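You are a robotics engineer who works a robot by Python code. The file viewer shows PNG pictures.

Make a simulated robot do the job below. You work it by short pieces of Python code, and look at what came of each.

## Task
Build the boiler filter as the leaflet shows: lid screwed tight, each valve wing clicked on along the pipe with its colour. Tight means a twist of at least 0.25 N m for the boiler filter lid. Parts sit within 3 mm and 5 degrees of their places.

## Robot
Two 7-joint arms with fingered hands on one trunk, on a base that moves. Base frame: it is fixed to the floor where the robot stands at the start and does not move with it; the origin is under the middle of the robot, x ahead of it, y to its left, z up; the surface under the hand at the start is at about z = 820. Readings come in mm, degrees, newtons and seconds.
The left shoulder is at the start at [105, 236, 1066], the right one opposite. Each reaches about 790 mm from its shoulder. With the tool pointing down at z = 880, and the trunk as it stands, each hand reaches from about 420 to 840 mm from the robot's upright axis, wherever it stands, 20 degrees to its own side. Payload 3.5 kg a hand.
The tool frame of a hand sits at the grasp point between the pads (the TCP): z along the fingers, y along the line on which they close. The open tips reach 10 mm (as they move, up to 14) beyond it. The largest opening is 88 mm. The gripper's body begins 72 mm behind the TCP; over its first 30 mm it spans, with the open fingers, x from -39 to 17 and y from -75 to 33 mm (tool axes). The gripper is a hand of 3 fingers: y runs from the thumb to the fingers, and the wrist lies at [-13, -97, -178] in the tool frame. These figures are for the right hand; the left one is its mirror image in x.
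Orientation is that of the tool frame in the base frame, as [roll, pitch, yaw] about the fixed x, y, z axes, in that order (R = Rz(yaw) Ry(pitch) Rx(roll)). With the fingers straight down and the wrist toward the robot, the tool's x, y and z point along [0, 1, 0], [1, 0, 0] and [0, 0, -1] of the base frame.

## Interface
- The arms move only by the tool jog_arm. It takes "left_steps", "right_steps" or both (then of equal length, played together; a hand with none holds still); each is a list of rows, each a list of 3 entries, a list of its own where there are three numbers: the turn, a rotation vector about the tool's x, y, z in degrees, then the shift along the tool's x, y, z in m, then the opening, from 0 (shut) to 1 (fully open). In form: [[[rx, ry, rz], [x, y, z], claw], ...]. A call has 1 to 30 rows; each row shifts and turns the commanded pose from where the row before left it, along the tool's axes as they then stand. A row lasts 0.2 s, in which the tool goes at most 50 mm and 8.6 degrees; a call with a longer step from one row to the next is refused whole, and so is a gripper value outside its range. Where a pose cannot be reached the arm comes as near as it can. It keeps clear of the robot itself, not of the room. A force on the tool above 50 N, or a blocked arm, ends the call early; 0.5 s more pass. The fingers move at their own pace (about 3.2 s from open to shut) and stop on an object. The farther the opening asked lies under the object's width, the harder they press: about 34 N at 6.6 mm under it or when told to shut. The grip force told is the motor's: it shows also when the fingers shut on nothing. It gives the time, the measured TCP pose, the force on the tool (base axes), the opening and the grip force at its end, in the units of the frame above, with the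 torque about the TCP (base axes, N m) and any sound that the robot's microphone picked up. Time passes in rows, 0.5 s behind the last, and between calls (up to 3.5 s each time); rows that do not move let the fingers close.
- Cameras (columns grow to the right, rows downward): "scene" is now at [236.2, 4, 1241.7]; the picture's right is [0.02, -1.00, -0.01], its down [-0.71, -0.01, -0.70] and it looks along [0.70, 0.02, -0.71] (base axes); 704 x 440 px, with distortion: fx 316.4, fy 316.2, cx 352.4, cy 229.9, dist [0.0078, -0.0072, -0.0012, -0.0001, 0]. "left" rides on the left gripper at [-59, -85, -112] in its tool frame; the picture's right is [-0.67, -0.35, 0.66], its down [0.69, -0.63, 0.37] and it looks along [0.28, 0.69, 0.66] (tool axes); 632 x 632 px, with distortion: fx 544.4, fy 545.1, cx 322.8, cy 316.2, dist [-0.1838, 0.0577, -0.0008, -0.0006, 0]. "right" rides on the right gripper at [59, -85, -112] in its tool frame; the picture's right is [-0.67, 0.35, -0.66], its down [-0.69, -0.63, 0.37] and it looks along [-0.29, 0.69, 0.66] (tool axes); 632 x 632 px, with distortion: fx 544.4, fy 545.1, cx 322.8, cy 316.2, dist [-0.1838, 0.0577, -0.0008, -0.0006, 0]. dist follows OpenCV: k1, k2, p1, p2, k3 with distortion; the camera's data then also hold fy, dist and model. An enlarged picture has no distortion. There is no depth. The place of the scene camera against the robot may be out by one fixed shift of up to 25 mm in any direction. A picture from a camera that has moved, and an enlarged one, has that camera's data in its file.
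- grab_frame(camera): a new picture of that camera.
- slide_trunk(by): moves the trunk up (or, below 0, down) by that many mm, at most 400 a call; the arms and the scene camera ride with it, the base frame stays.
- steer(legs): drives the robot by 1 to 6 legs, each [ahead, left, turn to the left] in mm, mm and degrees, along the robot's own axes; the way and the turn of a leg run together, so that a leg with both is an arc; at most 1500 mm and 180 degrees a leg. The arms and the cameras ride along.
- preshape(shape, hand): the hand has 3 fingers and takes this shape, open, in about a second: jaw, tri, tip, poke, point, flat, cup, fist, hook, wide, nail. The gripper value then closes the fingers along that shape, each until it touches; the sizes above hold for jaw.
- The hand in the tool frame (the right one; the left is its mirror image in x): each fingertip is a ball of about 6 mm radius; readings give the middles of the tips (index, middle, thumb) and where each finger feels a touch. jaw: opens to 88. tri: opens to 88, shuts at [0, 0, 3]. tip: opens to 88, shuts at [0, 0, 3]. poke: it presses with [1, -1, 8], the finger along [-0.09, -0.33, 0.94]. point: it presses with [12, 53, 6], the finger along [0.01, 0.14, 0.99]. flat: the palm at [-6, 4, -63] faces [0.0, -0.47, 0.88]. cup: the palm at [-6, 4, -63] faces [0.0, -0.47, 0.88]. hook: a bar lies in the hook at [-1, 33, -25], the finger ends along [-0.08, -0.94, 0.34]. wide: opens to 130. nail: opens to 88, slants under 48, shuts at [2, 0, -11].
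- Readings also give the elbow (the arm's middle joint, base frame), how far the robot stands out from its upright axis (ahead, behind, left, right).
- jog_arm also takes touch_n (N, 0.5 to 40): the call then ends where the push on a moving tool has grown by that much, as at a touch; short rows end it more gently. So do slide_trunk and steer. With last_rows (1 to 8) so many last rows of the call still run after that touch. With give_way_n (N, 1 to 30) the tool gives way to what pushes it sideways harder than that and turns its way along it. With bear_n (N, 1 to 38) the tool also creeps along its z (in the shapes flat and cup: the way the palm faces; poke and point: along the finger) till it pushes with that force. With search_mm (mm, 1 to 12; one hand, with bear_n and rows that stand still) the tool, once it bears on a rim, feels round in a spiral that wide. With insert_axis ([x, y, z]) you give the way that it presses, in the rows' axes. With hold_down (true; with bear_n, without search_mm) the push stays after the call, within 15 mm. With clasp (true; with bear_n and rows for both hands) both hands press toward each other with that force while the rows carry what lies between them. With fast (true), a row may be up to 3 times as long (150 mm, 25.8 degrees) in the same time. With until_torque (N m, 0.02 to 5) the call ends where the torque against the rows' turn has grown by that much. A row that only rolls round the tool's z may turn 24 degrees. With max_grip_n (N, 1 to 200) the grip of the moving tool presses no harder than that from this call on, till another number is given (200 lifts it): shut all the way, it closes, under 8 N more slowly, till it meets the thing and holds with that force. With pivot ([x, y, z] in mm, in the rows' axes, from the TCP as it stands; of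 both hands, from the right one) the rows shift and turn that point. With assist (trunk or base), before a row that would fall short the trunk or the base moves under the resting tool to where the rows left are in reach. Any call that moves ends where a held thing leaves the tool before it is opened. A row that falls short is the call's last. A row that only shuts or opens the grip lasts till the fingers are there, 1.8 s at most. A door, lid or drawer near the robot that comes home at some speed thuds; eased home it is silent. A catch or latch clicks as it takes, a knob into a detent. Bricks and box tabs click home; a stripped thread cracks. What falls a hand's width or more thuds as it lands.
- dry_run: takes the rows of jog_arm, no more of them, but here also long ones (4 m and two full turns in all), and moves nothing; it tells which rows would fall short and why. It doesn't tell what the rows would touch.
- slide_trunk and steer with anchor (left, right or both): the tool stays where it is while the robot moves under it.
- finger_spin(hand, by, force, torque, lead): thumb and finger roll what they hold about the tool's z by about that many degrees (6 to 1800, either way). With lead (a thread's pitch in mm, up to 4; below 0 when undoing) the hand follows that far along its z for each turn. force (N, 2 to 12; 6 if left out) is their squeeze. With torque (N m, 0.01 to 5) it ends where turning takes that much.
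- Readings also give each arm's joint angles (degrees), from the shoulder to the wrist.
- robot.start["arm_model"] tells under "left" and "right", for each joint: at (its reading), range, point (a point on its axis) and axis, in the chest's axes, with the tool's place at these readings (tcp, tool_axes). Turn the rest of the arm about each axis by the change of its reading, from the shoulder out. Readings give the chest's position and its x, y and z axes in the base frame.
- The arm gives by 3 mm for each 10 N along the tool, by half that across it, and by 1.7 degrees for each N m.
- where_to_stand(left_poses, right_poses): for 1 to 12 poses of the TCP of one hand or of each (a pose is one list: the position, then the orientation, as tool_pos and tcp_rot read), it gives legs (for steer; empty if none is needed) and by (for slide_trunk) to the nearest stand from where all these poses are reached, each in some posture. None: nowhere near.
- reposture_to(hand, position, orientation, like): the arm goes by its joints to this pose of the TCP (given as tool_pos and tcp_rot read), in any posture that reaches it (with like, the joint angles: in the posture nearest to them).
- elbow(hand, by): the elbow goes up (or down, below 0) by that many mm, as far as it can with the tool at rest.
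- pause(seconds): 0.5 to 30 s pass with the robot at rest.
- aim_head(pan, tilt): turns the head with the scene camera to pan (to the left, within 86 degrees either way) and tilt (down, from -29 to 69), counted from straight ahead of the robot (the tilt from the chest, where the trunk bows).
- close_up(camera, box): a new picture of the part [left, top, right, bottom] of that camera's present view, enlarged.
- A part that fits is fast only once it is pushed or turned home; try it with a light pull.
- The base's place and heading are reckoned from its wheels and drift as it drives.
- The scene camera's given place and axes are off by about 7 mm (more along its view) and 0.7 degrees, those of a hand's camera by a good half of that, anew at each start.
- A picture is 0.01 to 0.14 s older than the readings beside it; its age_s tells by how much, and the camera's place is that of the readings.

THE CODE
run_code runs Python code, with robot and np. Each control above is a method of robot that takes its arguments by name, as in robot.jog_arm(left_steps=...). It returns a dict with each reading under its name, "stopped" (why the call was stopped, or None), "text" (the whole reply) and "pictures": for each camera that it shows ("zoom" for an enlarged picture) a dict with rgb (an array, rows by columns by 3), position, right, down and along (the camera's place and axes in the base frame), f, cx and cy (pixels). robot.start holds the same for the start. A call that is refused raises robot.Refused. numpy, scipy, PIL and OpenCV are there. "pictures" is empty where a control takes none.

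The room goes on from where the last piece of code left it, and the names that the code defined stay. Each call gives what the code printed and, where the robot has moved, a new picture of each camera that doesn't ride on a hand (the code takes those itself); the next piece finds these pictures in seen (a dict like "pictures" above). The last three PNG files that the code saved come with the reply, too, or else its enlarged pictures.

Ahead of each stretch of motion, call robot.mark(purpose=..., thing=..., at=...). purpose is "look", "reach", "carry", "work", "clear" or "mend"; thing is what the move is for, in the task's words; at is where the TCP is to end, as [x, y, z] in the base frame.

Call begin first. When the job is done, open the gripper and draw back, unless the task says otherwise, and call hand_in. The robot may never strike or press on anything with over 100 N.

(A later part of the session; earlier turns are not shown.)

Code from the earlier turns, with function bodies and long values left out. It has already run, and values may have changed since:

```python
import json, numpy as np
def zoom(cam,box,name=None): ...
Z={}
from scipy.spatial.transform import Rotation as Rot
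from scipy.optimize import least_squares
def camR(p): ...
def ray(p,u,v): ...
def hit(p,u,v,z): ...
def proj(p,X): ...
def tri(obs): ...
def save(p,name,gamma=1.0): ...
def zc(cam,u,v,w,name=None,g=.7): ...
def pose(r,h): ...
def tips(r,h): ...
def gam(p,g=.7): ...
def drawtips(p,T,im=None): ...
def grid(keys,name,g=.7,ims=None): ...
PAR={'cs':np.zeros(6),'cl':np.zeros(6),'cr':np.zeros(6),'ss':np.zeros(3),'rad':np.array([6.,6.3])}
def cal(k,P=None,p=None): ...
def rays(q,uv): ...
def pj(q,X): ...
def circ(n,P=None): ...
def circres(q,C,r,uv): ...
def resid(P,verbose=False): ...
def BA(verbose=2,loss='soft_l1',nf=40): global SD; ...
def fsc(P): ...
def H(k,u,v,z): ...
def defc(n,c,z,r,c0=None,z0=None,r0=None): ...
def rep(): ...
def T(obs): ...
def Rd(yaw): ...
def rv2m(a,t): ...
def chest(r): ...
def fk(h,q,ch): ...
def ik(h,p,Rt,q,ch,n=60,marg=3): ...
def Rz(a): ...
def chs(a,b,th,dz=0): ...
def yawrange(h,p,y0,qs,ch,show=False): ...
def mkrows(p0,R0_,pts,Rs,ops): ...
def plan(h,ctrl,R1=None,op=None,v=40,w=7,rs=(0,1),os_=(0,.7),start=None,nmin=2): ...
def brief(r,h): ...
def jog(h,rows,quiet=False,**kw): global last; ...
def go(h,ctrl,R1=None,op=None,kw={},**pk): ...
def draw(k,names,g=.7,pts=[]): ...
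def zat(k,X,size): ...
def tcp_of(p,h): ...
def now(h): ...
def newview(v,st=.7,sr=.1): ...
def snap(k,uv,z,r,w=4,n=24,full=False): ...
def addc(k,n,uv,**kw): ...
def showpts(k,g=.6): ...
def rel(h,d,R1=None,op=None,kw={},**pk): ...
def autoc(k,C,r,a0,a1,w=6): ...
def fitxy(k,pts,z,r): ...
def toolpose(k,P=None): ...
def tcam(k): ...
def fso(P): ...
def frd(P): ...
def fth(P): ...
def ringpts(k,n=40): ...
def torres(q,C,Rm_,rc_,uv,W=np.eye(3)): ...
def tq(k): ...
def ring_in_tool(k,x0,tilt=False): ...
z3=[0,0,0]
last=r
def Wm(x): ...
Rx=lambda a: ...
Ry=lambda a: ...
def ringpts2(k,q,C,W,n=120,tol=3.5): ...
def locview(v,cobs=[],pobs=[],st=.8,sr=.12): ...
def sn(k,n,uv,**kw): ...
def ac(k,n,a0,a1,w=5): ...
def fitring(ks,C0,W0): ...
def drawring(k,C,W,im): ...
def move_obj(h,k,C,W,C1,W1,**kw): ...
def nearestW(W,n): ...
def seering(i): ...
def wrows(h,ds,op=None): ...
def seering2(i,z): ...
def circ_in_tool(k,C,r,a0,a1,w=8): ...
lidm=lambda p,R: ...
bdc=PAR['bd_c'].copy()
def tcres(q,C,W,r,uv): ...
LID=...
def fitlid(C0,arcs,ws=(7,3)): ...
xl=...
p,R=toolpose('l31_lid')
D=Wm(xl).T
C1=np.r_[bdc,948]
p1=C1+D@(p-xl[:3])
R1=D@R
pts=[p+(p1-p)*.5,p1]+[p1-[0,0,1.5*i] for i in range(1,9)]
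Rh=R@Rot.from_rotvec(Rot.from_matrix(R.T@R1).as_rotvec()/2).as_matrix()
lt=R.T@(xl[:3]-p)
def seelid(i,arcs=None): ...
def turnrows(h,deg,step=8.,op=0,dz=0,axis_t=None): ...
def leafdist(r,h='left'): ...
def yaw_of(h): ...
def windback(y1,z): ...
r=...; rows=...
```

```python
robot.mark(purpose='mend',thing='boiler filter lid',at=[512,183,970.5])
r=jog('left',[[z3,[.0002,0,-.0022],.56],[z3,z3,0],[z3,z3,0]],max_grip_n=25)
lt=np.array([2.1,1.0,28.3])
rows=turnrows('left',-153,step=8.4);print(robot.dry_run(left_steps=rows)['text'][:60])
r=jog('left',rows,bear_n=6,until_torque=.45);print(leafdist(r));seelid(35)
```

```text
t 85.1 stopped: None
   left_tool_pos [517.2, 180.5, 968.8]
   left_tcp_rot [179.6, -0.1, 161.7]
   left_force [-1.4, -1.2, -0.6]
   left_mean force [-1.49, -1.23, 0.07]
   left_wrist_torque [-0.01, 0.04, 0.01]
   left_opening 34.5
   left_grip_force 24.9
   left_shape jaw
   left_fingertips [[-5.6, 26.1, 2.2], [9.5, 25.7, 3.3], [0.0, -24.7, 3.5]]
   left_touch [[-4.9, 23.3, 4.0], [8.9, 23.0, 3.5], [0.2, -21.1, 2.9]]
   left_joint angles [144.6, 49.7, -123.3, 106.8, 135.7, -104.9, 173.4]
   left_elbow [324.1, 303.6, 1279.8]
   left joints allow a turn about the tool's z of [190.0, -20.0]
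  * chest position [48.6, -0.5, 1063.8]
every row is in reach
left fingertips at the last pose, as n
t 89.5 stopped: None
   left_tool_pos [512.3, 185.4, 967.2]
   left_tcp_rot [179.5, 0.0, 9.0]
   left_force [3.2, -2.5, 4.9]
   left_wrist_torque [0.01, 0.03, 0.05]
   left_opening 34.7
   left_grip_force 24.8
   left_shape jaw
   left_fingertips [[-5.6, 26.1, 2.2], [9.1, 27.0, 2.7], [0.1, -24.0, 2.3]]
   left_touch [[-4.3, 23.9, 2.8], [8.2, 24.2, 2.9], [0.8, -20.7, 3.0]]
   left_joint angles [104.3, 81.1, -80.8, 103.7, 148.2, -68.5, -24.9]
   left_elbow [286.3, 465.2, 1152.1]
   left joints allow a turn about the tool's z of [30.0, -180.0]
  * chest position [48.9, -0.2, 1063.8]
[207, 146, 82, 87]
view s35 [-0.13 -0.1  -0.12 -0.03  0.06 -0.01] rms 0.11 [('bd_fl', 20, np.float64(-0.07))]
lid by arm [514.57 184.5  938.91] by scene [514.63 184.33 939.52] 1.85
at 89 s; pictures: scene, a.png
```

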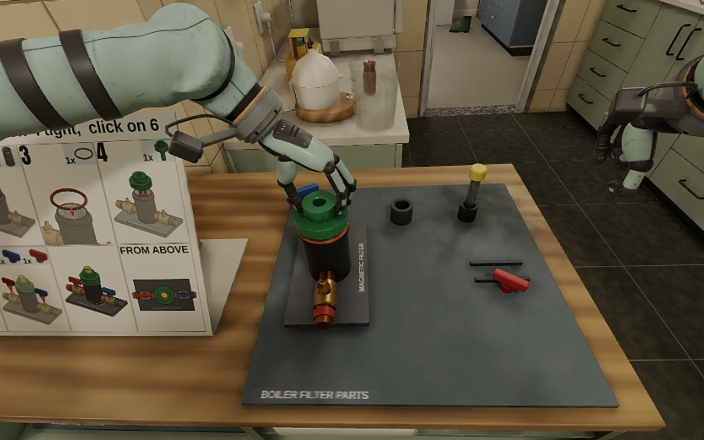

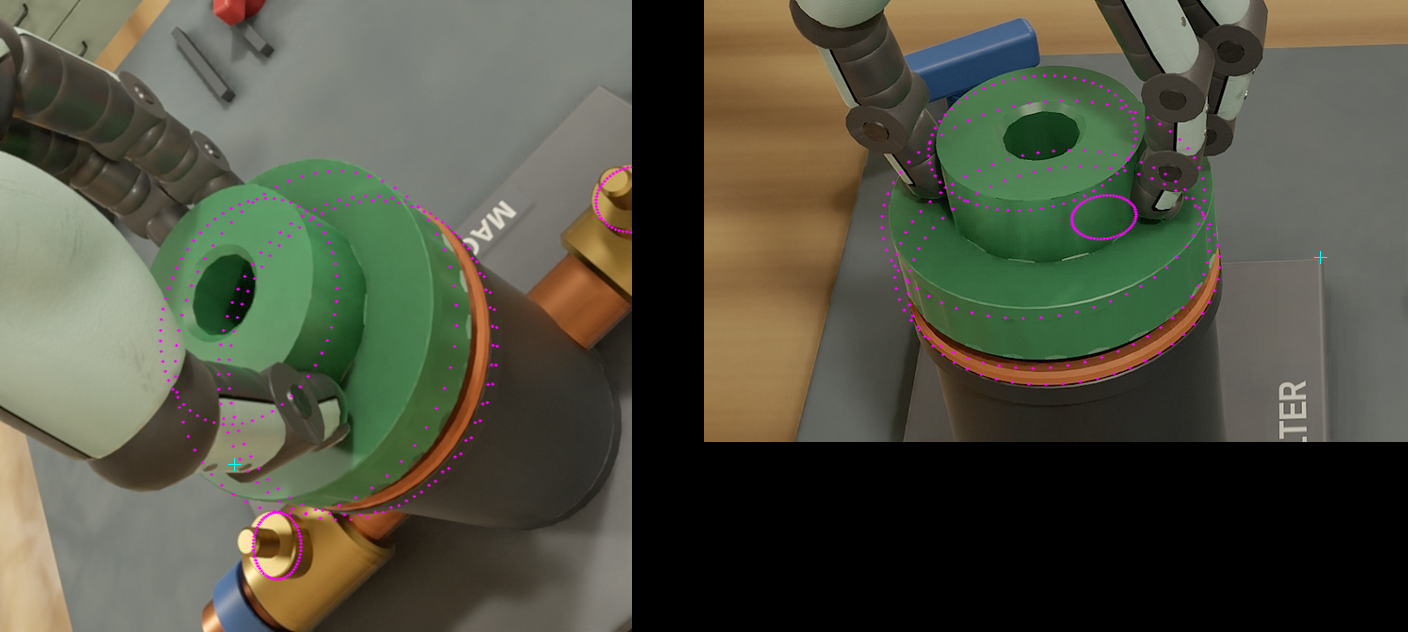

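```python
zl=942.
def seelid(i,save_=True):
    global zl
    ks='s%d_lid'%i;k='l%d_lid'%i
    zat(ks,np.r_[bdc,950],160);Z[k]=zc('left',380,400,420);newview('l%d'%i)
    newview('s%d'%i);locview('s%d'%i,[ac(ks,'bd_fl',135,280,3)],[],.4,.08)
    for w in(6,3):
        ob=[(j,autoc(ks,np.r_[bdc,zl+LID[j][0]],LID[j][1],a0,a1,w)) for j,a0,a1 in((1,140,270),(2,135,280))]
        s=least_squares(lambda x:np.concatenate([circres(cal(ks),np.r_[bdc,x[0]+LID[j][0]],LID[j][1],uv) for j,uv in ob]),[zl],loss='soft_l1');zl=s.x[0]
    print('lid bottom z',round(zl,2),s.fun.std().round(2),'TCP over flange',round(last['left_tool_pos'][2]-zl-15.5,1))
    if save_: grid(None,'a.png',ims=[draw(kk,['bd_fl','bs_boss','rs_boss']+[(np.r_[bdc,zl+h],r_) for h,r_ in LID],pts=[PAR['p_plFR']]) for kk in(k,ks)])
seelid(35,False)
robot.mark(purpose='work',thing='boiler filter lid',at=[516.8,181,971])
r=jog('left',[[z3,z3,.5],[z3,[0,0,-.003],.57],[z3,[0,0,-.003],.64]])
seelid(36)
```

```text
view s35 [-0.13 -0.11 -0.12 -0.03  0.06 -0.01] rms 0.12 [('bd_fl', 21, np.float64(-0.09))]
lid bottom z 941.76 0.55 TCP over flange 9.9
t 91.6 stopped: None
   left_tool_pos [511.6, 184.0, 970.2]
   left_tcp_rot [179.5, 0.1, 8.9]
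   left_force [-0.1, 0.5, 0.5]
   left_wrist_torque [-0.04, 0.03, -0.03]
   left_opening 56.9
   left_grip_force 0.0
   left_shape jaw
   left_fingertips [[-4.6, 34.0, 4.2], [8.7, 34.0, 3.6], [-0.2, -34.7, 2.2]]
   left_joint angles [104.6, 81.2, -80.6, 103.8, 148.4, -68.9, -24.5]
   left_elbow [282.7, 466.7, 1153.7]
   left joints allow a turn about the tool's z of [30.0, -180.0]
  * chest position [48.4, 1.3, 1064.2]
view s36 [-0.12 -0.12 -0.11 -0.04  0.06 -0.01] rms 0.15 [('bd_fl', 21, np.float64(-0.09))]
lid bottom z 941.79 0.5 TCP over flange 12.9
at 92 s; pictures: scene, a.png
```

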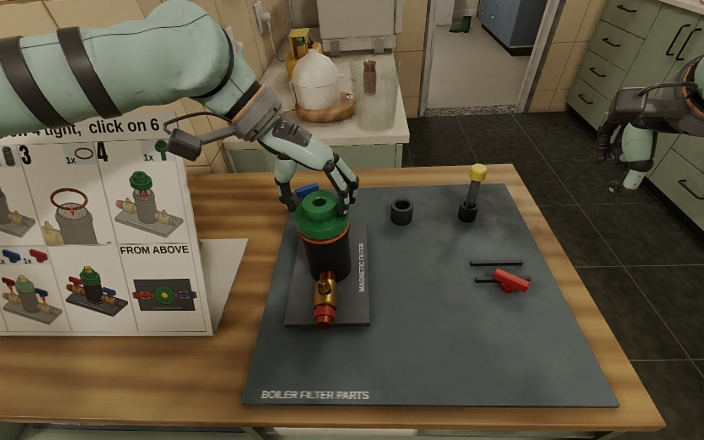

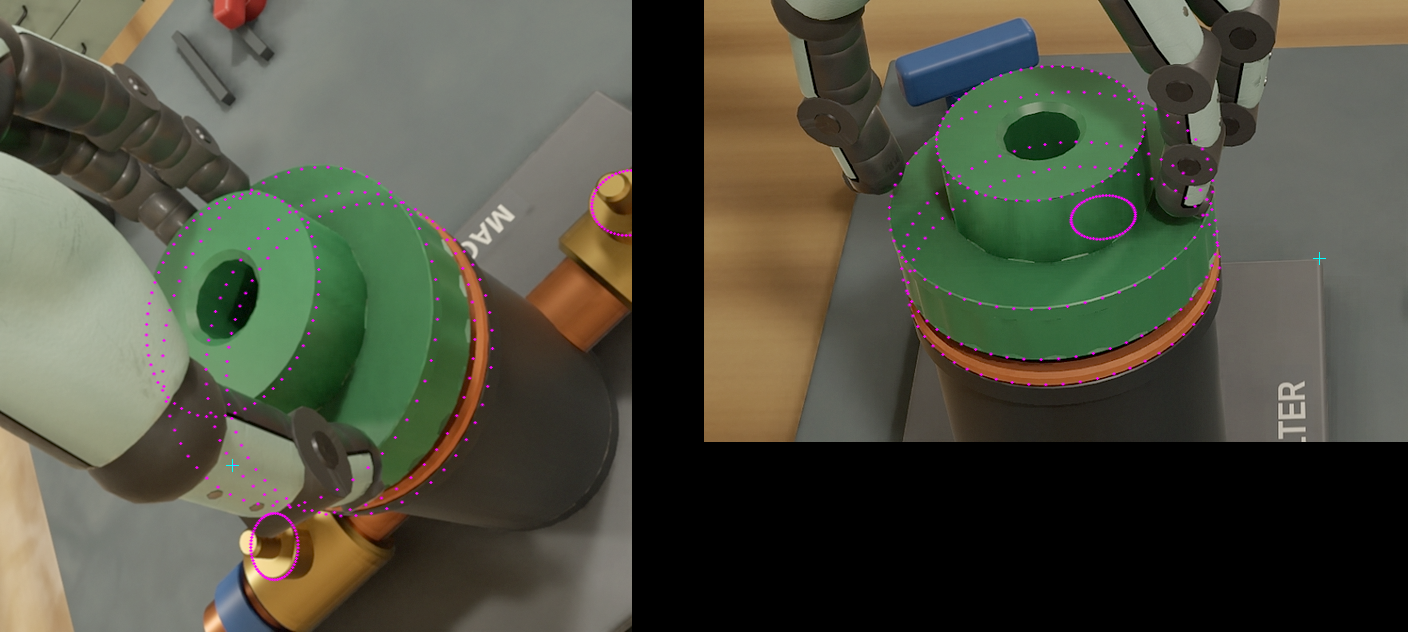

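```python
def windback(y1,z):
    p,R=pose(last,'left');y0=yaw_of('left');n=int(np.ceil((y1-y0)/8.3))+1;sp=np.ones(n);sp[0]=sp[-1]=.5;f=np.cumsum(sp)/sp.sum()
    at=np.array([2.,1.,0]);c0=p+R@at;c1=np.r_[bdc,z];e=Rot.from_matrix(Rd(y0).T@R).as_rotvec()
    Rs=[Rd(y0+(y1-y0)*a)@Rot.from_rotvec(e*(1-a)).as_matrix() for a in f]
    return mkrows(p,R,[c0+(c1-c0)*a-Ri@at+[0,0,2.5*min(1,a*10,(1-a)*10)] for a,Ri in zip(f,Rs)],Rs,[.64]*n)
robot.mark(purpose='work',thing='boiler filter lid',at=[516.8,181,970.5])
r=jog('left',windback(162,zl+15.5+13));seelid(37)
c=circ_in_tool('l37_lid',np.r_[bdc,zl+33.9],22.7,285,450);print(c)
```

```text
t 96.3 stopped: None
   left_tool_pos [518.5, 180.4, 970.5]
   left_tcp_rot [180.0, 0.1, 162.0]
   left_force [-0.7, 0.0, 0.4]
   left_wrist_torque [0.01, -0.01, 0.03]
   left_opening 56.9
   left_grip_force 0.0
   left_shape jaw
   left_fingertips [[-4.6, 34.0, 4.2], [8.7, 34.0, 3.6], [-0.2, -34.7, 2.2]]
   left_joint angles [144.8, 49.7, -123.2, 106.2, 136.1, -105.0, 173.2]
   left_elbow [323.5, 304.1, 1280.5]
   left joints allow a turn about the tool's z of [190.0, -20.0]
  * chest position [49.1, -0.9, 1063.6]
view s37 [-0.07 -0.16 -0.01 -0.04  0.02 -0.03] rms 0.55 [('bd_fl', 14, np.float64(-0.26))]
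lid bottom z 942.32 0.85 TCP over flange 12.7
(array([ 3.6 ,  2.09, -6.5 ]), array([515.96, 181.95, 977.02]), 23, np.float64(0.39))
at 96 s; pictures: scene, a.png
```

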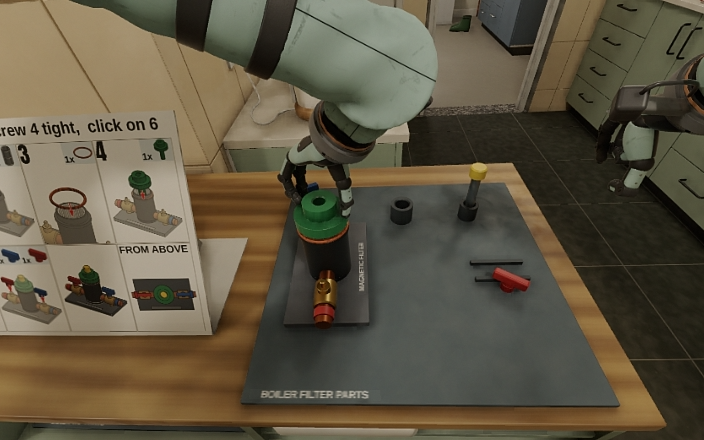

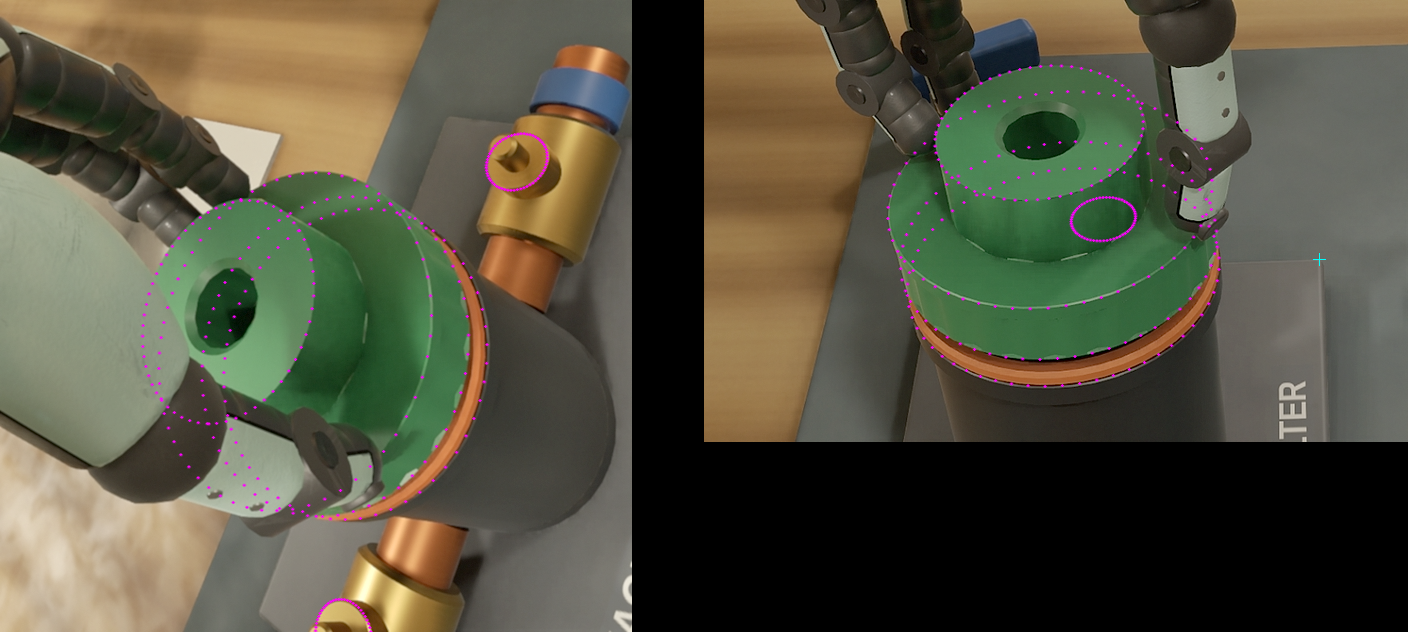

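```python
robot.mark(purpose='work',thing='boiler filter lid',at=[513,183,968.5])
r=jog('left',[[z3,[.0008,.0005,0],.56],[z3,z3,0],[z3,z3,0]],max_grip_n=25)
lt=np.array([2.0,.8,28.3])
rows=turnrows('left',-153,step=8.4,dz=-1.3)
r=jog('left',rows,bear_n=6,until_torque=.45);print(leafdist(r));seelid(38)
```

```text
t 98.8 stopped: None
   left_tool_pos [518.8, 180.5, 970.4]
   left_tcp_rot [180.0, 0.1, 162.0]
   left_force [3.3, -1.4, 0.9]
   left_mean force [1.48, -1.1, 0.36]
   left_wrist_torque [-0.02, 0.01, 0.03]
   left_opening 35.9
   left_grip_force 25.1
   left_shape jaw
   left_fingertips [[-5.1, 25.4, 2.2], [10.2, 26.4, 3.4], [0.1, -23.8, 1.3]]
   left_touch [[-5.3, 22.5, 3.5], [8.1, 23.8, 3.0], [-0.5, -21.1, 2.4]]
   left_joint angles [144.8, 49.9, -123.2, 106.4, 136.0, -105.0, 173.3]
   left_elbow [325.9, 304.0, 1281.0]
   left joints allow a turn about the tool's z of [190.0, -20.0]
  * chest position [49.3, -1.5, 1062.9]
t 103.2 stopped: None
   left_tool_pos [510.9, 183.0, 968.3]
   left_tcp_rot [-179.9, 0.2, 9.0]
   left_force [-7.4, 0.0, 5.1]
   left_wrist_torque [0.04, 0.04, 0.03]
   left_opening 33.5
   left_grip_force 25.2
   left_shape jaw
   left_fingertips [[-6.6, 25.2, 2.7], [8.1, 26.4, 2.3], [-2.1, -24.1, 1.9]]
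   left_touch [[-5.5, 21.9, 2.9], [8.6, 23.0, 2.8], [-1.3, -21.1, 1.9]]
   left_joint angles [104.5, 80.5, -80.4, 103.4, 147.9, -69.5, -23.5]
   left_elbow [286.5, 467.3, 1153.0]
   left joints allow a turn about the tool's z of [30.0, -180.0]
  * chest position [46.6, 0.1, 1063.3]
[208, 147, 86, 91]
view s38 [-0.12 -0.14 -0.12 -0.04  0.06 -0.02] rms 0.14 [('bd_fl', 21, np.float64(-0.09))]
lid bottom z 940.93 0.28 TCP over flange 11.9
at 103 s; pictures: scene, a.png
```

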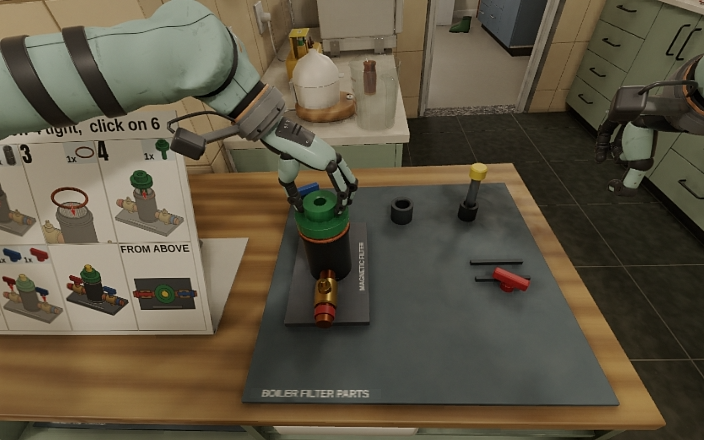

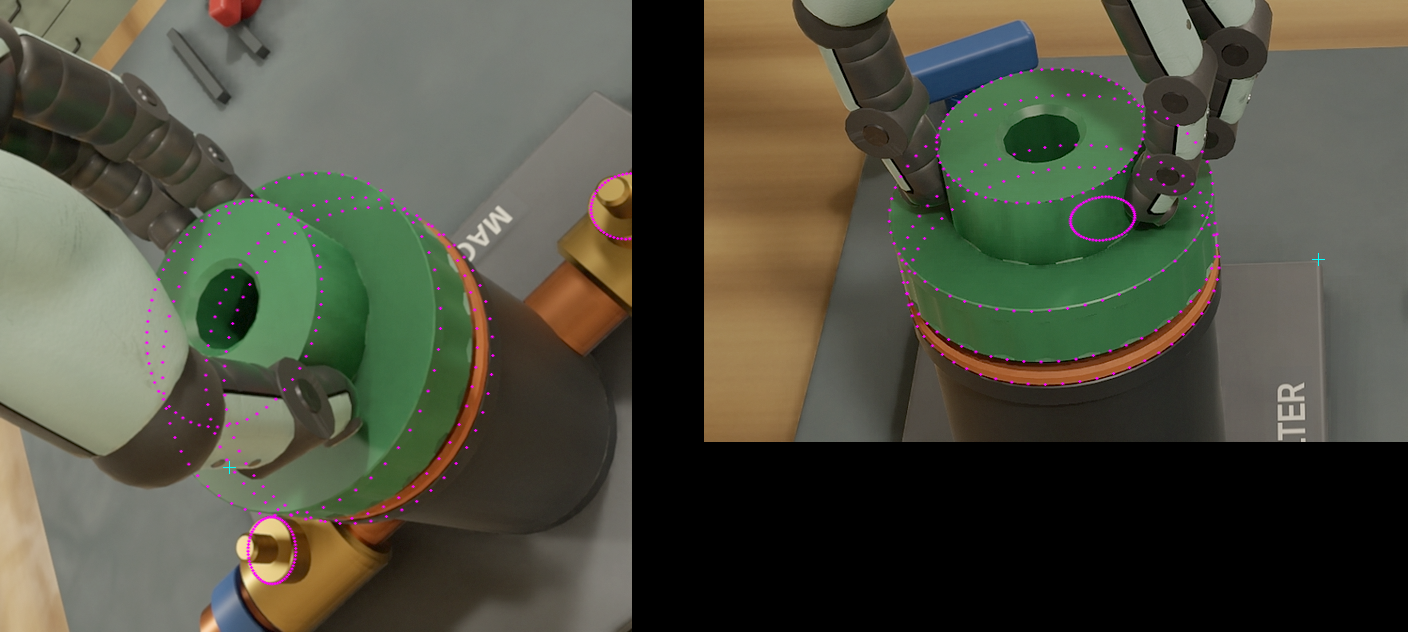

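```python
def short(r,h='left'): print('t',r['t'],r['stopped'],r[h+'_tool_pos'],r[h+'_tcp_rot'],'F',r[h+'_force'],'T',r[h+'_wrist_torque'],'op',r[h+'_opening'],r[h+'_grip_force'],r.get(h+'_touch'),[l for l in r['text'].split('\n') if 'sound' in l or 'heard' in l or 'click' in l])
def cycle(i):
    robot.mark(purpose='work',thing='boiler filter lid',at=[517,181,969])
    r=jog('left',[[z3,z3,.5],[z3,[0,0,-.0025],.57],[z3,[0,0,-.002],.64]],quiet=True);short(r)
    if r.get('left_touch') or r['left_tool_pos'][2]-zl-15.5<11.5: print('check');return
    r=jog('left',windback(162,zl+15.5+13),quiet=True);short(r)
    p,R=pose(r,'left');e=R.T@(np.r_[bdc,zl+28.3]-p)-[2.6,1,0];e=np.clip(e,-2,2)*.6;print(e)
    r=jog('left',[[z3,(e/1000).tolist(),.56],[z3,z3,0],[z3,z3,0]],max_grip_n=25,quiet=True);short(r)
    robot.mark(purpose='work',thing='boiler filter lid',at=[513,183,968])
    r=jog('left',turnrows('left',-153,step=8.4,dz=-1.),bear_n=6,until_torque=.4);seelid(i)
cycle(39)
```

```text
t 105.0 None [514.3, 183.2, 971.3] [-179.9, 0.2, 9.0] F [0.2, -0.4, 0.4] T [0.0, -0.02, -0.01] op 56.1 0.0 None []
t 109.5 None [518.7, 178.5, 969.9] [-180.0, 0.3, 161.9] F [0.0, 0.4, -0.1] T [0.02, 0.02, 0.01] op 56.1 0.1 None []
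[1.   1.08 0.39]
t 111.2 None [517.3, 178.8, 967.9] [-179.9, 0.2, 161.8] F [1.1, 0.7, 0.7] T [0.02, 0.0, 0.0] op 36.1 23.8 [[-3.9, 23.3, 2.9], [9.2, 24.4, 2.8], [0.7, -20.4, 1.7]] []
t 115.5 stopped: None
   left_tool_pos [512.2, 183.0, 967.1]
   left_tcp_rot [-179.9, 0.1, 9.2]
   left_force [-2.1, 3.3, 5.5]
   left_wrist_torque [0.05, 0.06, 0.04]
   left_opening 33.5
   left_grip_force 24.9
   left_shape jaw
   left_fingertips [[-4.8, 24.4, 3.4], [9.5, 26.9, 2.9], [-1.0, -24.4, 1.9]]
   left_touch [[-3.8, 22.5, 3.0], [7.3, 22.3, 2.5], [-0.5, -22.8, 2.6]]
   left_joint angles [105.1, 80.6, -81.3, 104.0, 147.4, -68.6, -23.6]
   left_elbow [287.5, 464.0, 1153.0]
   left joints allow a turn about the tool's z of [30.0, -180.0]
  * chest position [47.6, 1.2, 1063.6]
view s39 [-0.1  -0.03 -0.1  -0.02  0.04  0.  ] rms 0.32 [('bd_fl', 16, np.float64(-0.03))]
lid bottom z 940.42 0.64 TCP over flange 11.2
at 116 s; pictures: scene, a.png
```

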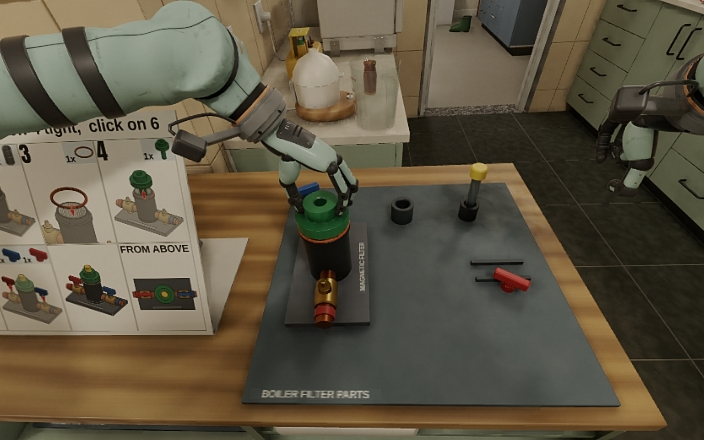

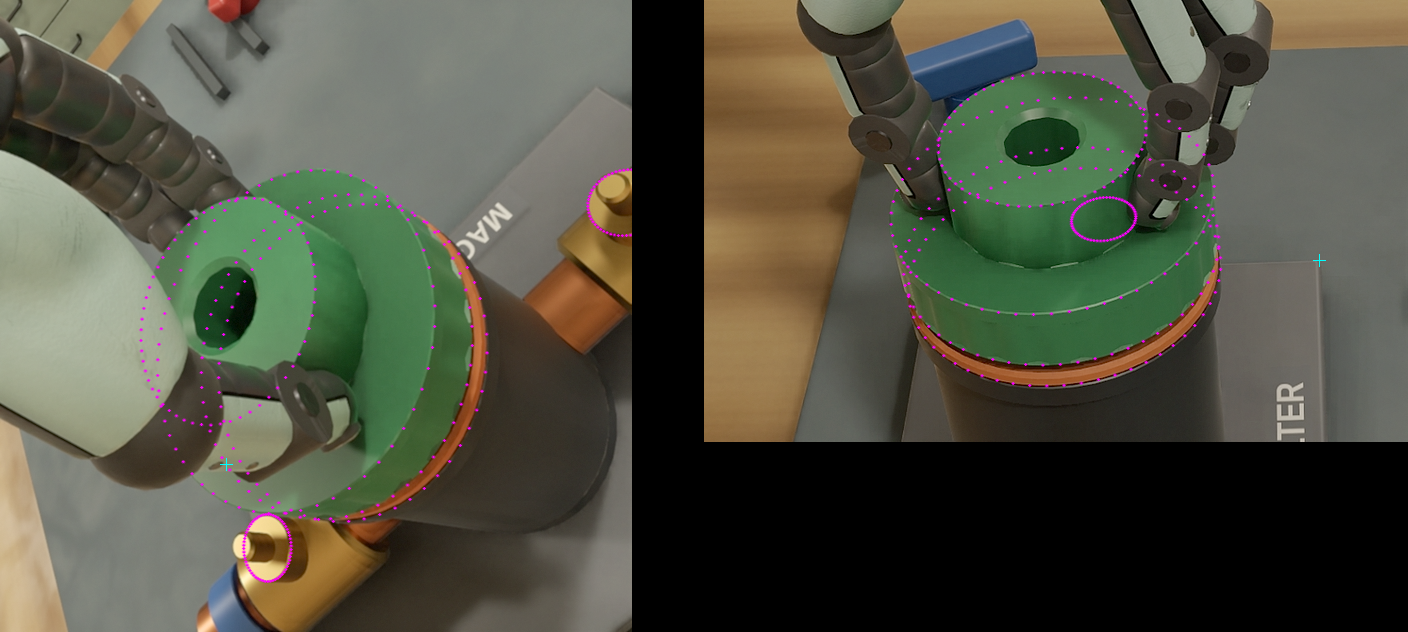

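```python
def cycle(i):
    robot.mark(purpose='work',thing='boiler filter lid',at=[517,181,968.5])
    r=jog('left',[[z3,z3,.5],[z3,[0,0,-.0025],.57],[z3,[0,0,-.002],.64]],quiet=True);short(r)
    if r.get('left_touch') or r['left_tool_pos'][2]-zl-15.5<11.5: print('check');return
    r=jog('left',windback(162,zl+15.5+13),quiet=True);short(r)
    p,R=pose(r,'left');e=R.T@(np.r_[bdc,zl+28.3]-p)-[2.6,1,0];e=np.clip(e,-2,2)*[.6,.6,0];print(e)
    r=jog('left',[[z3,(e/1000).tolist(),.56],[z3,z3,0],[z3,z3,0]],max_grip_n=18,quiet=True);short(r)
    robot.mark(purpose='work',thing='boiler filter lid',at=[513,183,967])
    r=jog('left',turnrows('left',-153,step=5.4,dz=-1.),bear_n=5,until_torque=.22);seelid(i)
zl=940.1
cycle(40)
```

```text
t 116.9 None [513.2, 182.0, 968.0] [-180.0, 0.2, 9.1] F [0.2, 0.3, 0.8] T [-0.01, -0.02, 0.01] op 56.6 0.1 None []
t 121.9 None [516.2, 179.6, 968.4] [179.9, -0.2, 161.6] F [1.2, -0.4, 0.1] T [-0.02, -0.01, 0.01] op 57.2 0.0 None []
[-0.63  0.91  0.  ]
t 123.5 None [518.9, 181.8, 968.7] [179.7, -0.3, 161.6] F [1.7, 1.0, -0.1] T [0.07, -0.01, 0.01] op 35.0 18.1 [[-5.7, 21.5, 3.8], [8.3, 22.3, 3.1], [0.3, -22.2, 3.1]] []
t 129.9 stopped: None
   left_tool_pos [512.7, 181.6, 966.5]
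   left_tcp_rot [179.2, -0.2, 9.0]
   left_force [-6.1, -1.9, 5.1]
   left_wrist_torque [0.05, 0.04, 0.05]
   left_opening 35.3
   left_grip_force 18.1
   left_shape jaw
   left_fingertips [[-5.0, 23.9, 2.6], [8.7, 25.4, 3.0], [-1.3, -26.4, 1.7]]
   left_touch [[-3.6, 21.3, 2.5], [8.7, 21.9, 3.1], [-0.3, -22.8, 1.8]]
   left_joint angles [104.4, 81.0, -80.8, 103.9, 147.9, -67.8, -24.9]
   left_elbow [286.2, 464.6, 1150.1]
   left joints allow a turn about the tool's z of [40.0, -180.0]
  * chest position [46.7, 0.7, 1063.3]
view s40 [-0.12 -0.16 -0.13 -0.05  0.06 -0.02] rms 0.12 [('bd_fl', 21, np.float64(-0.08))]
lid bottom z 939.19 0.34 TCP over flange 11.8
at 130 s; pictures: scene, a.png
```

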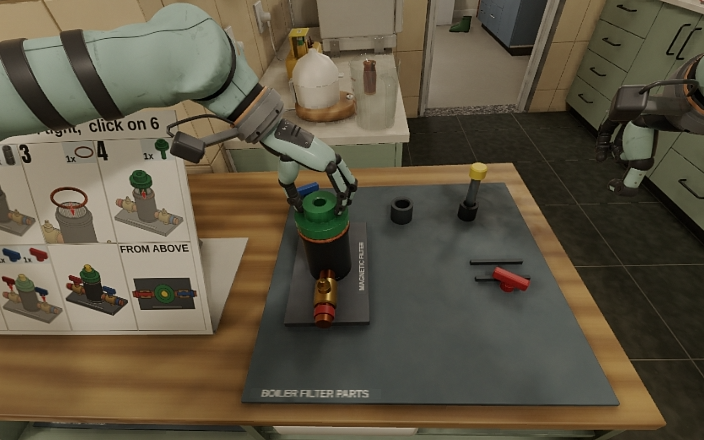

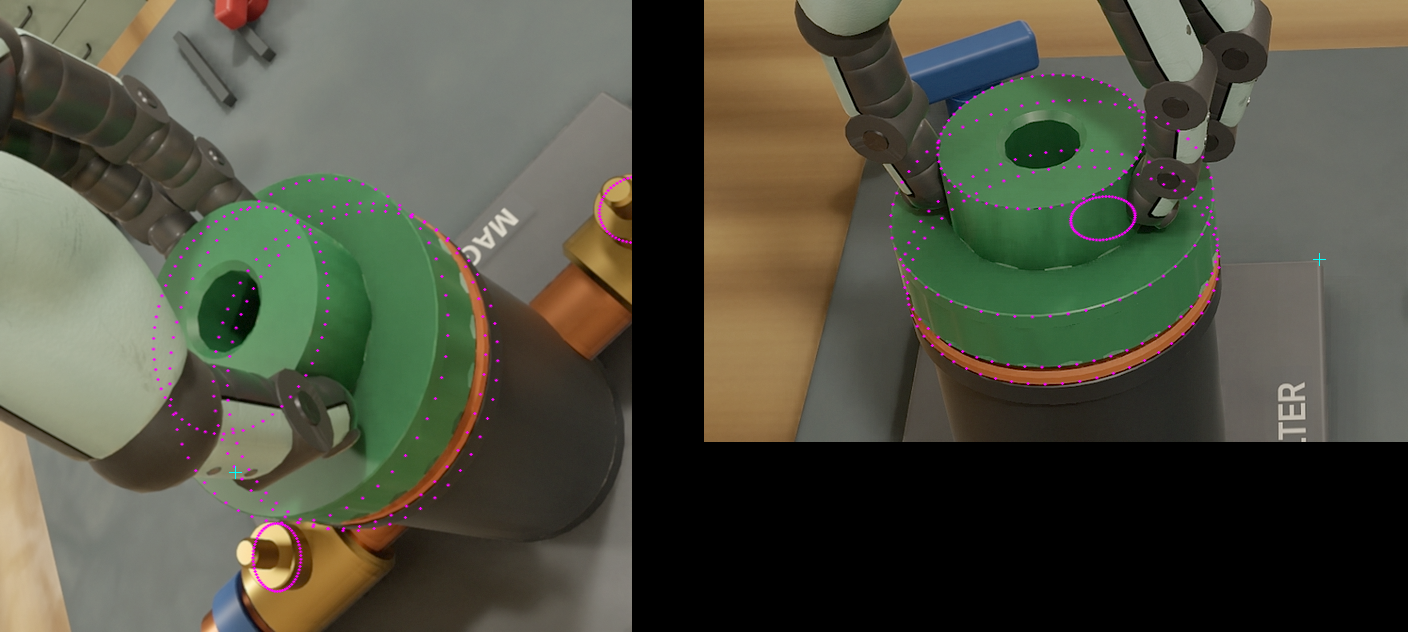

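```python
cycle(41)
print(last['text'][:300])
```

```text
t 131.3 None [513.7, 184.7, 967.7] [179.2, -0.2, 9.0] F [0.5, 0.9, 0.2] T [-0.01, 0.01, 0.01] op 55.2 0.2 None []
t 135.9 None [518.4, 179.6, 968.3] [179.8, 0.3, 161.7] F [-0.7, -0.5, 0.1] T [-0.01, 0.02, 0.0] op 55.7 0.1 None []
[0.62 0.5  0.  ]
t 137.1 None [517.8, 179.8, 968.4] [179.8, 0.2, 161.7] F [1.5, 1.6, -0.4] T [0.01, -0.01, 0.01] op 37.2 18.0 [[-3.9, 22.9, 3.0], [9.5, 23.9, 3.6], [-0.1, -19.9, 2.8]] []
t 143.4 stopped: None
   left_tool_pos [512.4, 182.1, 967.0]
   left_tcp_rot [179.7, 0.3, 8.7]
   left_force [-3.0, 0.7, 3.7]
   left_wrist_torque [-0.03, 0.0, 0.08]
   left_opening 36.5
   left_grip_force 17.8
   left_shape jaw
   left_fingertips [[-5.9, 23.8, 3.4], [8.4, 24.7, 3.1], [0.2, -25.2, 2.2]]
   left_touch [[-4.8, 21.2, 3.6], [8.2, 22.9, 3.6], [-0.4, -21.8, 2.1]]
   left_joint angles [104.8, 80.6, -80.9, 103.6, 148.3, -68.9, -24.4]
   left_elbow [284.6, 465.0, 1147.6]
   left joints allow a turn about the tool's z of [30.0, -180.0]
  * chest position [48.5, -0.3, 1064.1]
view s41 [-0.14 -0.15 -0.14 -0.05  0.08 -0.02] rms 0.14 [('bd_fl', 17, np.float64(-0.1))]
lid bottom z 938.22 0.85 TCP over flange 13.3
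t: 143.4
left_tool_pos: [512.4, 182.1, 967.0]
left_tcp_rot: [179.7, 0.3, 8.7]
left_force: [-3.0, 0.7, 3.7]
left_wrist_torque: [-0.03, 0.0, 0.08]
left_opening: 36.5
left_grip_force: 17.8
left_shape: jaw
left_fingertips: [[-5.9, 23.8, 3.4], [8.4, 24.7, 3.1], [0.2, -25.2, 2.2]]
left_touch: [[-4.8, 21.2
at 143 s; pictures: scene, a.png
```

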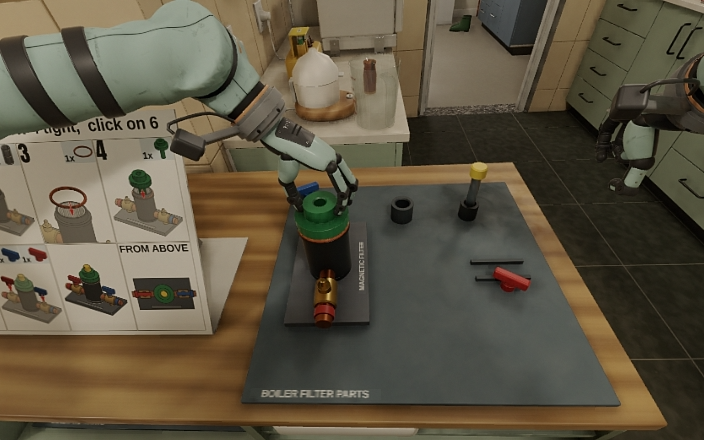

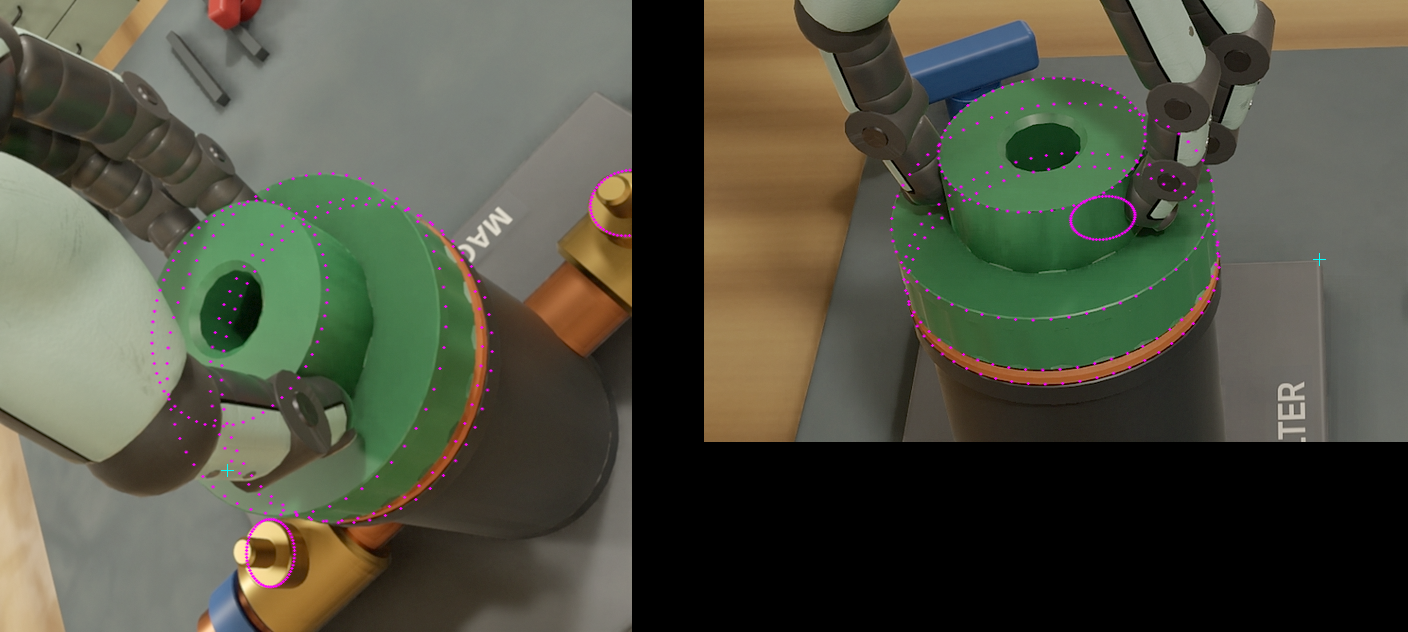

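```python
cycle(42)
```

```text
t 145.2 None [513.4, 181.8, 967.1] [179.7, 0.4, 8.6] F [-0.1, -0.4, 0.6] T [0.02, 0.02, -0.01] op 53.2 0.1 None []
t 149.8 None [516.6, 181.1, 969.8] [179.8, 0.2, 161.9] F [-0.4, -0.5, 0.5] T [-0.02, 0.04, -0.01] op 53.2 0.1 None []
[-0.68 -0.02  0.  ]
t 151.5 None [518.0, 181.0, 969.8] [179.7, 0.2, 161.8] F [0.6, 1.5, -0.5] T [0.01, 0.01, -0.07] op 36.7 18.2 [[-4.2, 23.7, 4.2], [8.8, 23.5, 3.1], [0.4, -20.3, 1.7]] []
t 158.0 stopped: None
   left_tool_pos [513.9, 182.9, 968.7]
   left_tcp_rot [179.8, 0.3, 8.9]
   left_force [-3.2, 0.1, 4.8]
   left_wrist_torque [0.03, 0.0, 0.02]
   left_opening 35.4
   left_grip_force 18.0
   left_shape jaw
   left_fingertips [[-4.7, 24.1, 4.0], [8.3, 26.0, 2.7], [-1.3, -24.2, 2.0]]
   left_touch [[-3.7, 21.9, 3.8], [8.8, 22.5, 3.2], [-1.3, -21.7, 1.5]]
   left_joint angles [104.6, 80.5, -80.5, 103.4, 148.2, -69.2, -23.9]
   left_elbow [284.9, 465.2, 1152.2]
   left joints allow a turn about the tool's z of [30.0, -180.0]
  * chest position [47.6, 0.2, 1063.6]
view s42 [-0.13 -0.16 -0.13 -0.05  0.07 -0.02] rms 0.14 [('bd_fl', 19, np.float64(-0.1))]
lid bottom z 937.57 0.3 TCP over flange 15.6
at 158 s; pictures: scene, a.png
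```

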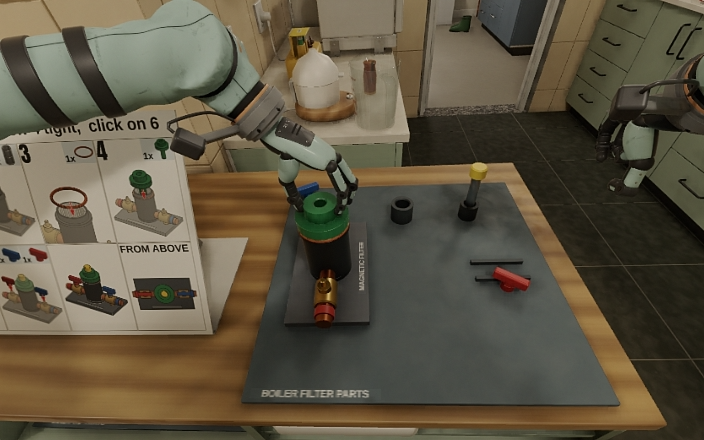

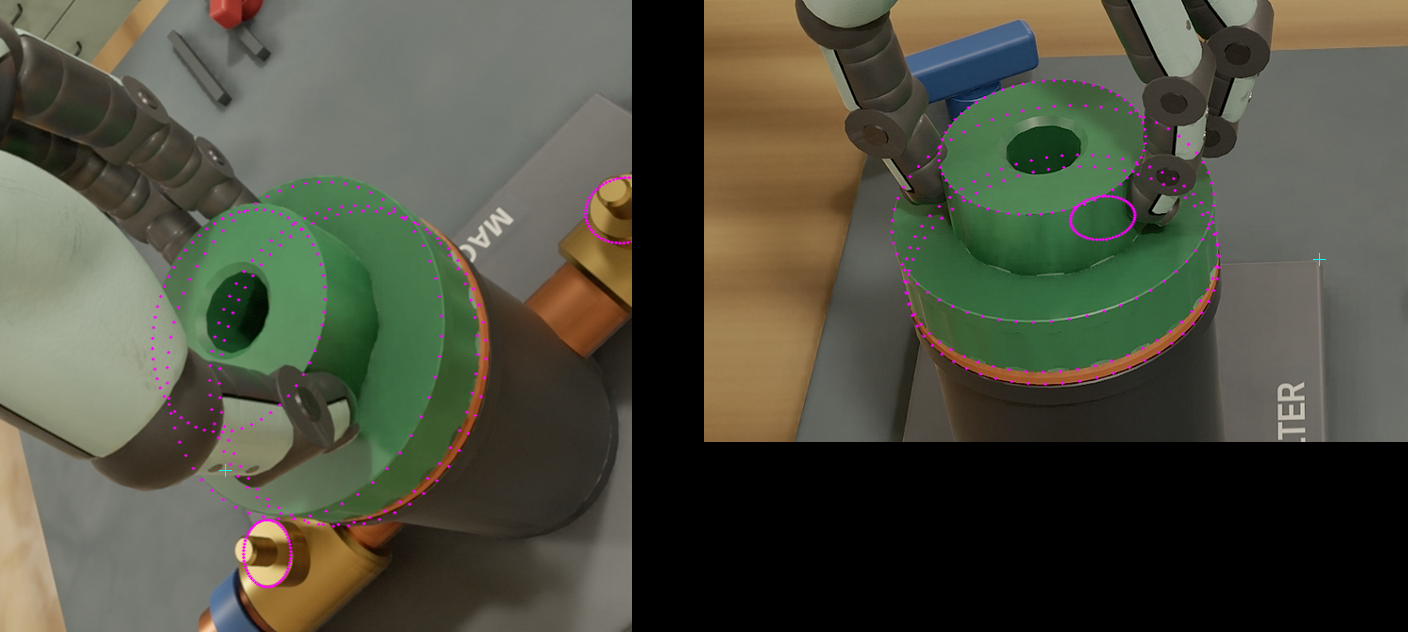

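```python
def cycle(i,y1=162):
    robot.mark(purpose='work',thing='boiler filter lid',at=[517,181,966])
    r=jog('left',[[z3,z3,.5],[z3,[0,0,-.002],.57],[z3,[0,0,-.001],.64]],quiet=True);short(r)
    if r.get('left_touch') or r['left_tool_pos'][2]-zl-15.5<11.5: print('check');return
    r=jog('left',windback(y1,zl+15.5+12),quiet=True);short(r)
    p,R=pose(r,'left');e=R.T@(np.r_[bdc,zl+28.3]-p)-[2.6,1,0];e=np.clip(e,-2,2)*[.3,.3,.7];print(e)
    r=jog('left',[[z3,(e/1000).tolist(),.56],[z3,z3,0],[z3,z3,0]],max_grip_n=18,quiet=True);short(r)
    robot.mark(purpose='work',thing='boiler filter lid',at=[513,183,965])
    r=jog('left',turnrows('left',9-y1,step=5.4,dz=-.8),bear_n=5,until_torque=.22);seelid(i)
cycle(43)
```

```text
t 159.5 None [512.3, 182.1, 969.3] [179.9, 0.4, 8.9] F [-0.3, -0.3, 0.5] T [-0.04, 0.01, -0.01] op 56.1 0.2 None []
t 164.0 None [519.2, 182.6, 966.8] [-179.9, 0.2, 162.0] F [-1.5, 0.2, -0.7] T [0.02, -0.02, 0.0] op 56.1 0.2 None []
[ 0.26 -0.6   0.65]
t 165.6 None [518.4, 180.4, 965.1] [-180.0, 0.2, 161.7] F [0.8, 0.4, 0.1] T [-0.01, -0.01, 0.01] op 36.0 17.8 [[-4.4, 21.7, 3.2], [9.4, 22.7, 2.5], [-0.3, -21.0, 1.6]] []
t 171.4 stopped: stopped in row 25 (left hand): the torque grew by the amount asked; the commanded pose is now the measured one
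   left_tool_pos [512.9, 180.2, 963.3]
   left_tcp_rot [-179.9, 0.8, 37.1]
   left_force [-3.3, -0.7, 1.2]
   left_wrist_torque [0.02, 0.04, 0.26]
   left_opening 35.8
   left_grip_force 18.0
   left_shape jaw
   left_fingertips [[-5.4, 25.3, 2.4], [10.2, 24.8, 3.6], [-2.5, -24.5, 2.0]]
   left_touch [[-3.7, 21.7, 3.3], [8.7, 21.9, 3.0], [-0.5, -20.5, 2.2]]
   left_joint angles [111.7, 85.4, -88.7, 115.3, 122.7, -54.2, 12.8]
   left_elbow [263.9, 475.7, 1168.2]
   left joints allow a turn about the tool's z of [60.0, -150.0]
  * chest position [48.0, 1.0, 1063.3]
  * stopped in row 25 (left hand) the torque grew by the amount asked; the commanded pose is now the measured one
view s43 [-0.15 -0.13 -0.13 -0.04  0.08 -0.01] rms 0.3 [('bd_fl', 17, np.float64(-0.08))]
lid bottom z 936.98 0.35 TCP over flange 10.8
at 171 s; pictures: scene, a.png
```

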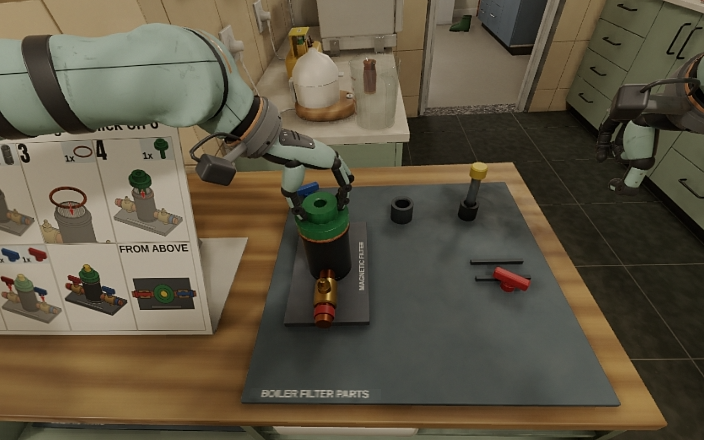

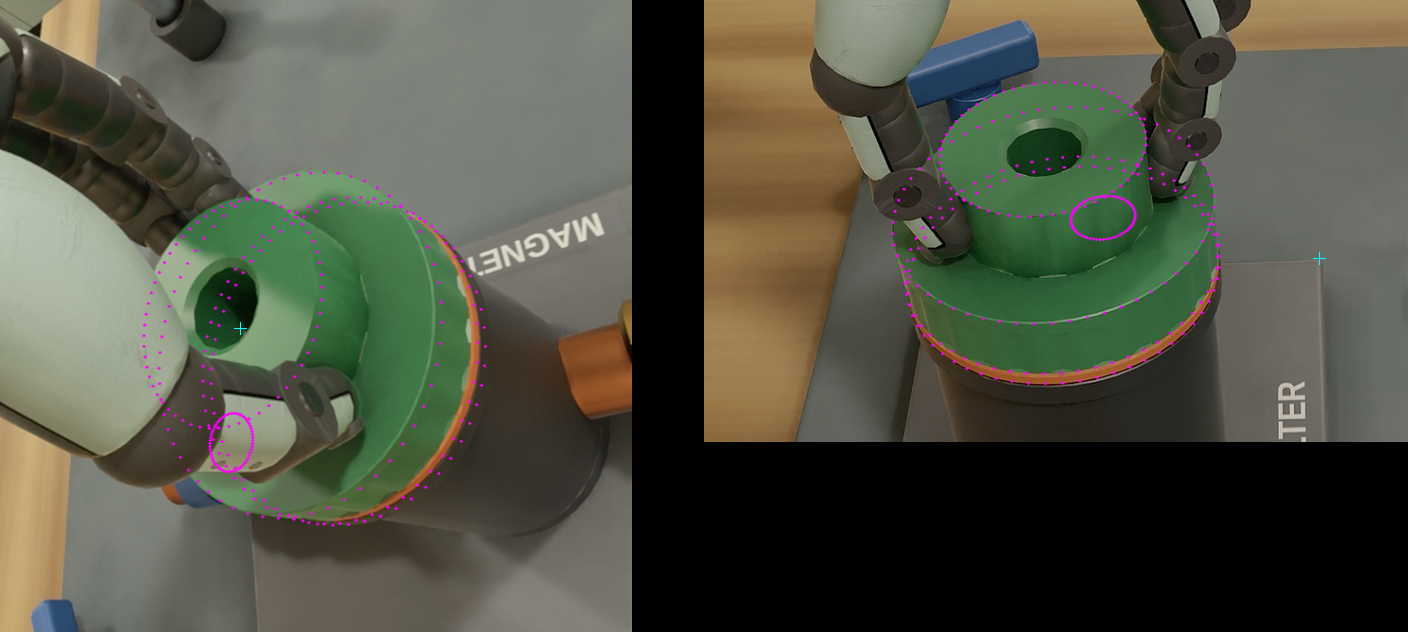

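```python
robot.mark(purpose='work',thing='boiler filter lid',at=[512.9,180.8,963.3])
r=jog('left',turnrows('left',-22,step=1.2),bear_n=6,until_torque=.15,max_grip_n=26);seelid(44)
```

```text
t 173.4 stopped: stopped in row 5 (left hand): the torque grew by the amount asked; the commanded pose is now the measured one
   left_tool_pos [513.1, 180.4, 963.3]
   left_tcp_rot [-179.8, 0.8, 34.1]
   left_force [-3.7, -1.5, 0.5]
   left_wrist_torque [-0.05, 0.01, 0.3]
   left_opening 32.9
   left_grip_force 25.6
   left_shape jaw
   left_fingertips [[-6.1, 24.3, 2.7], [9.2, 24.3, 3.7], [-0.7, -25.2, 2.7]]
   left_touch [[-4.7, 21.2, 2.5], [8.0, 21.1, 3.1], [-1.5, -20.9, 2.3]]
   left_joint angles [110.6, 84.9, -87.5, 113.9, 126.0, -55.4, 7.9]
   left_elbow [267.0, 471.7, 1163.2]
   left joints allow a turn about the tool's z of [60.0, -150.0]
  * chest position [47.8, 0.8, 1063.3]
  * stopped in row 5 (left hand) the torque grew by the amount asked; the commanded pose is now the measured one
view s44 [-0.15 -0.14 -0.11 -0.05  0.07 -0.01] rms 0.43 [('bd_fl', 16, np.float64(-0.08))]
lid bottom z 937.02 0.59 TCP over flange 10.8
at 173 s; pictures: scene, a.png
```

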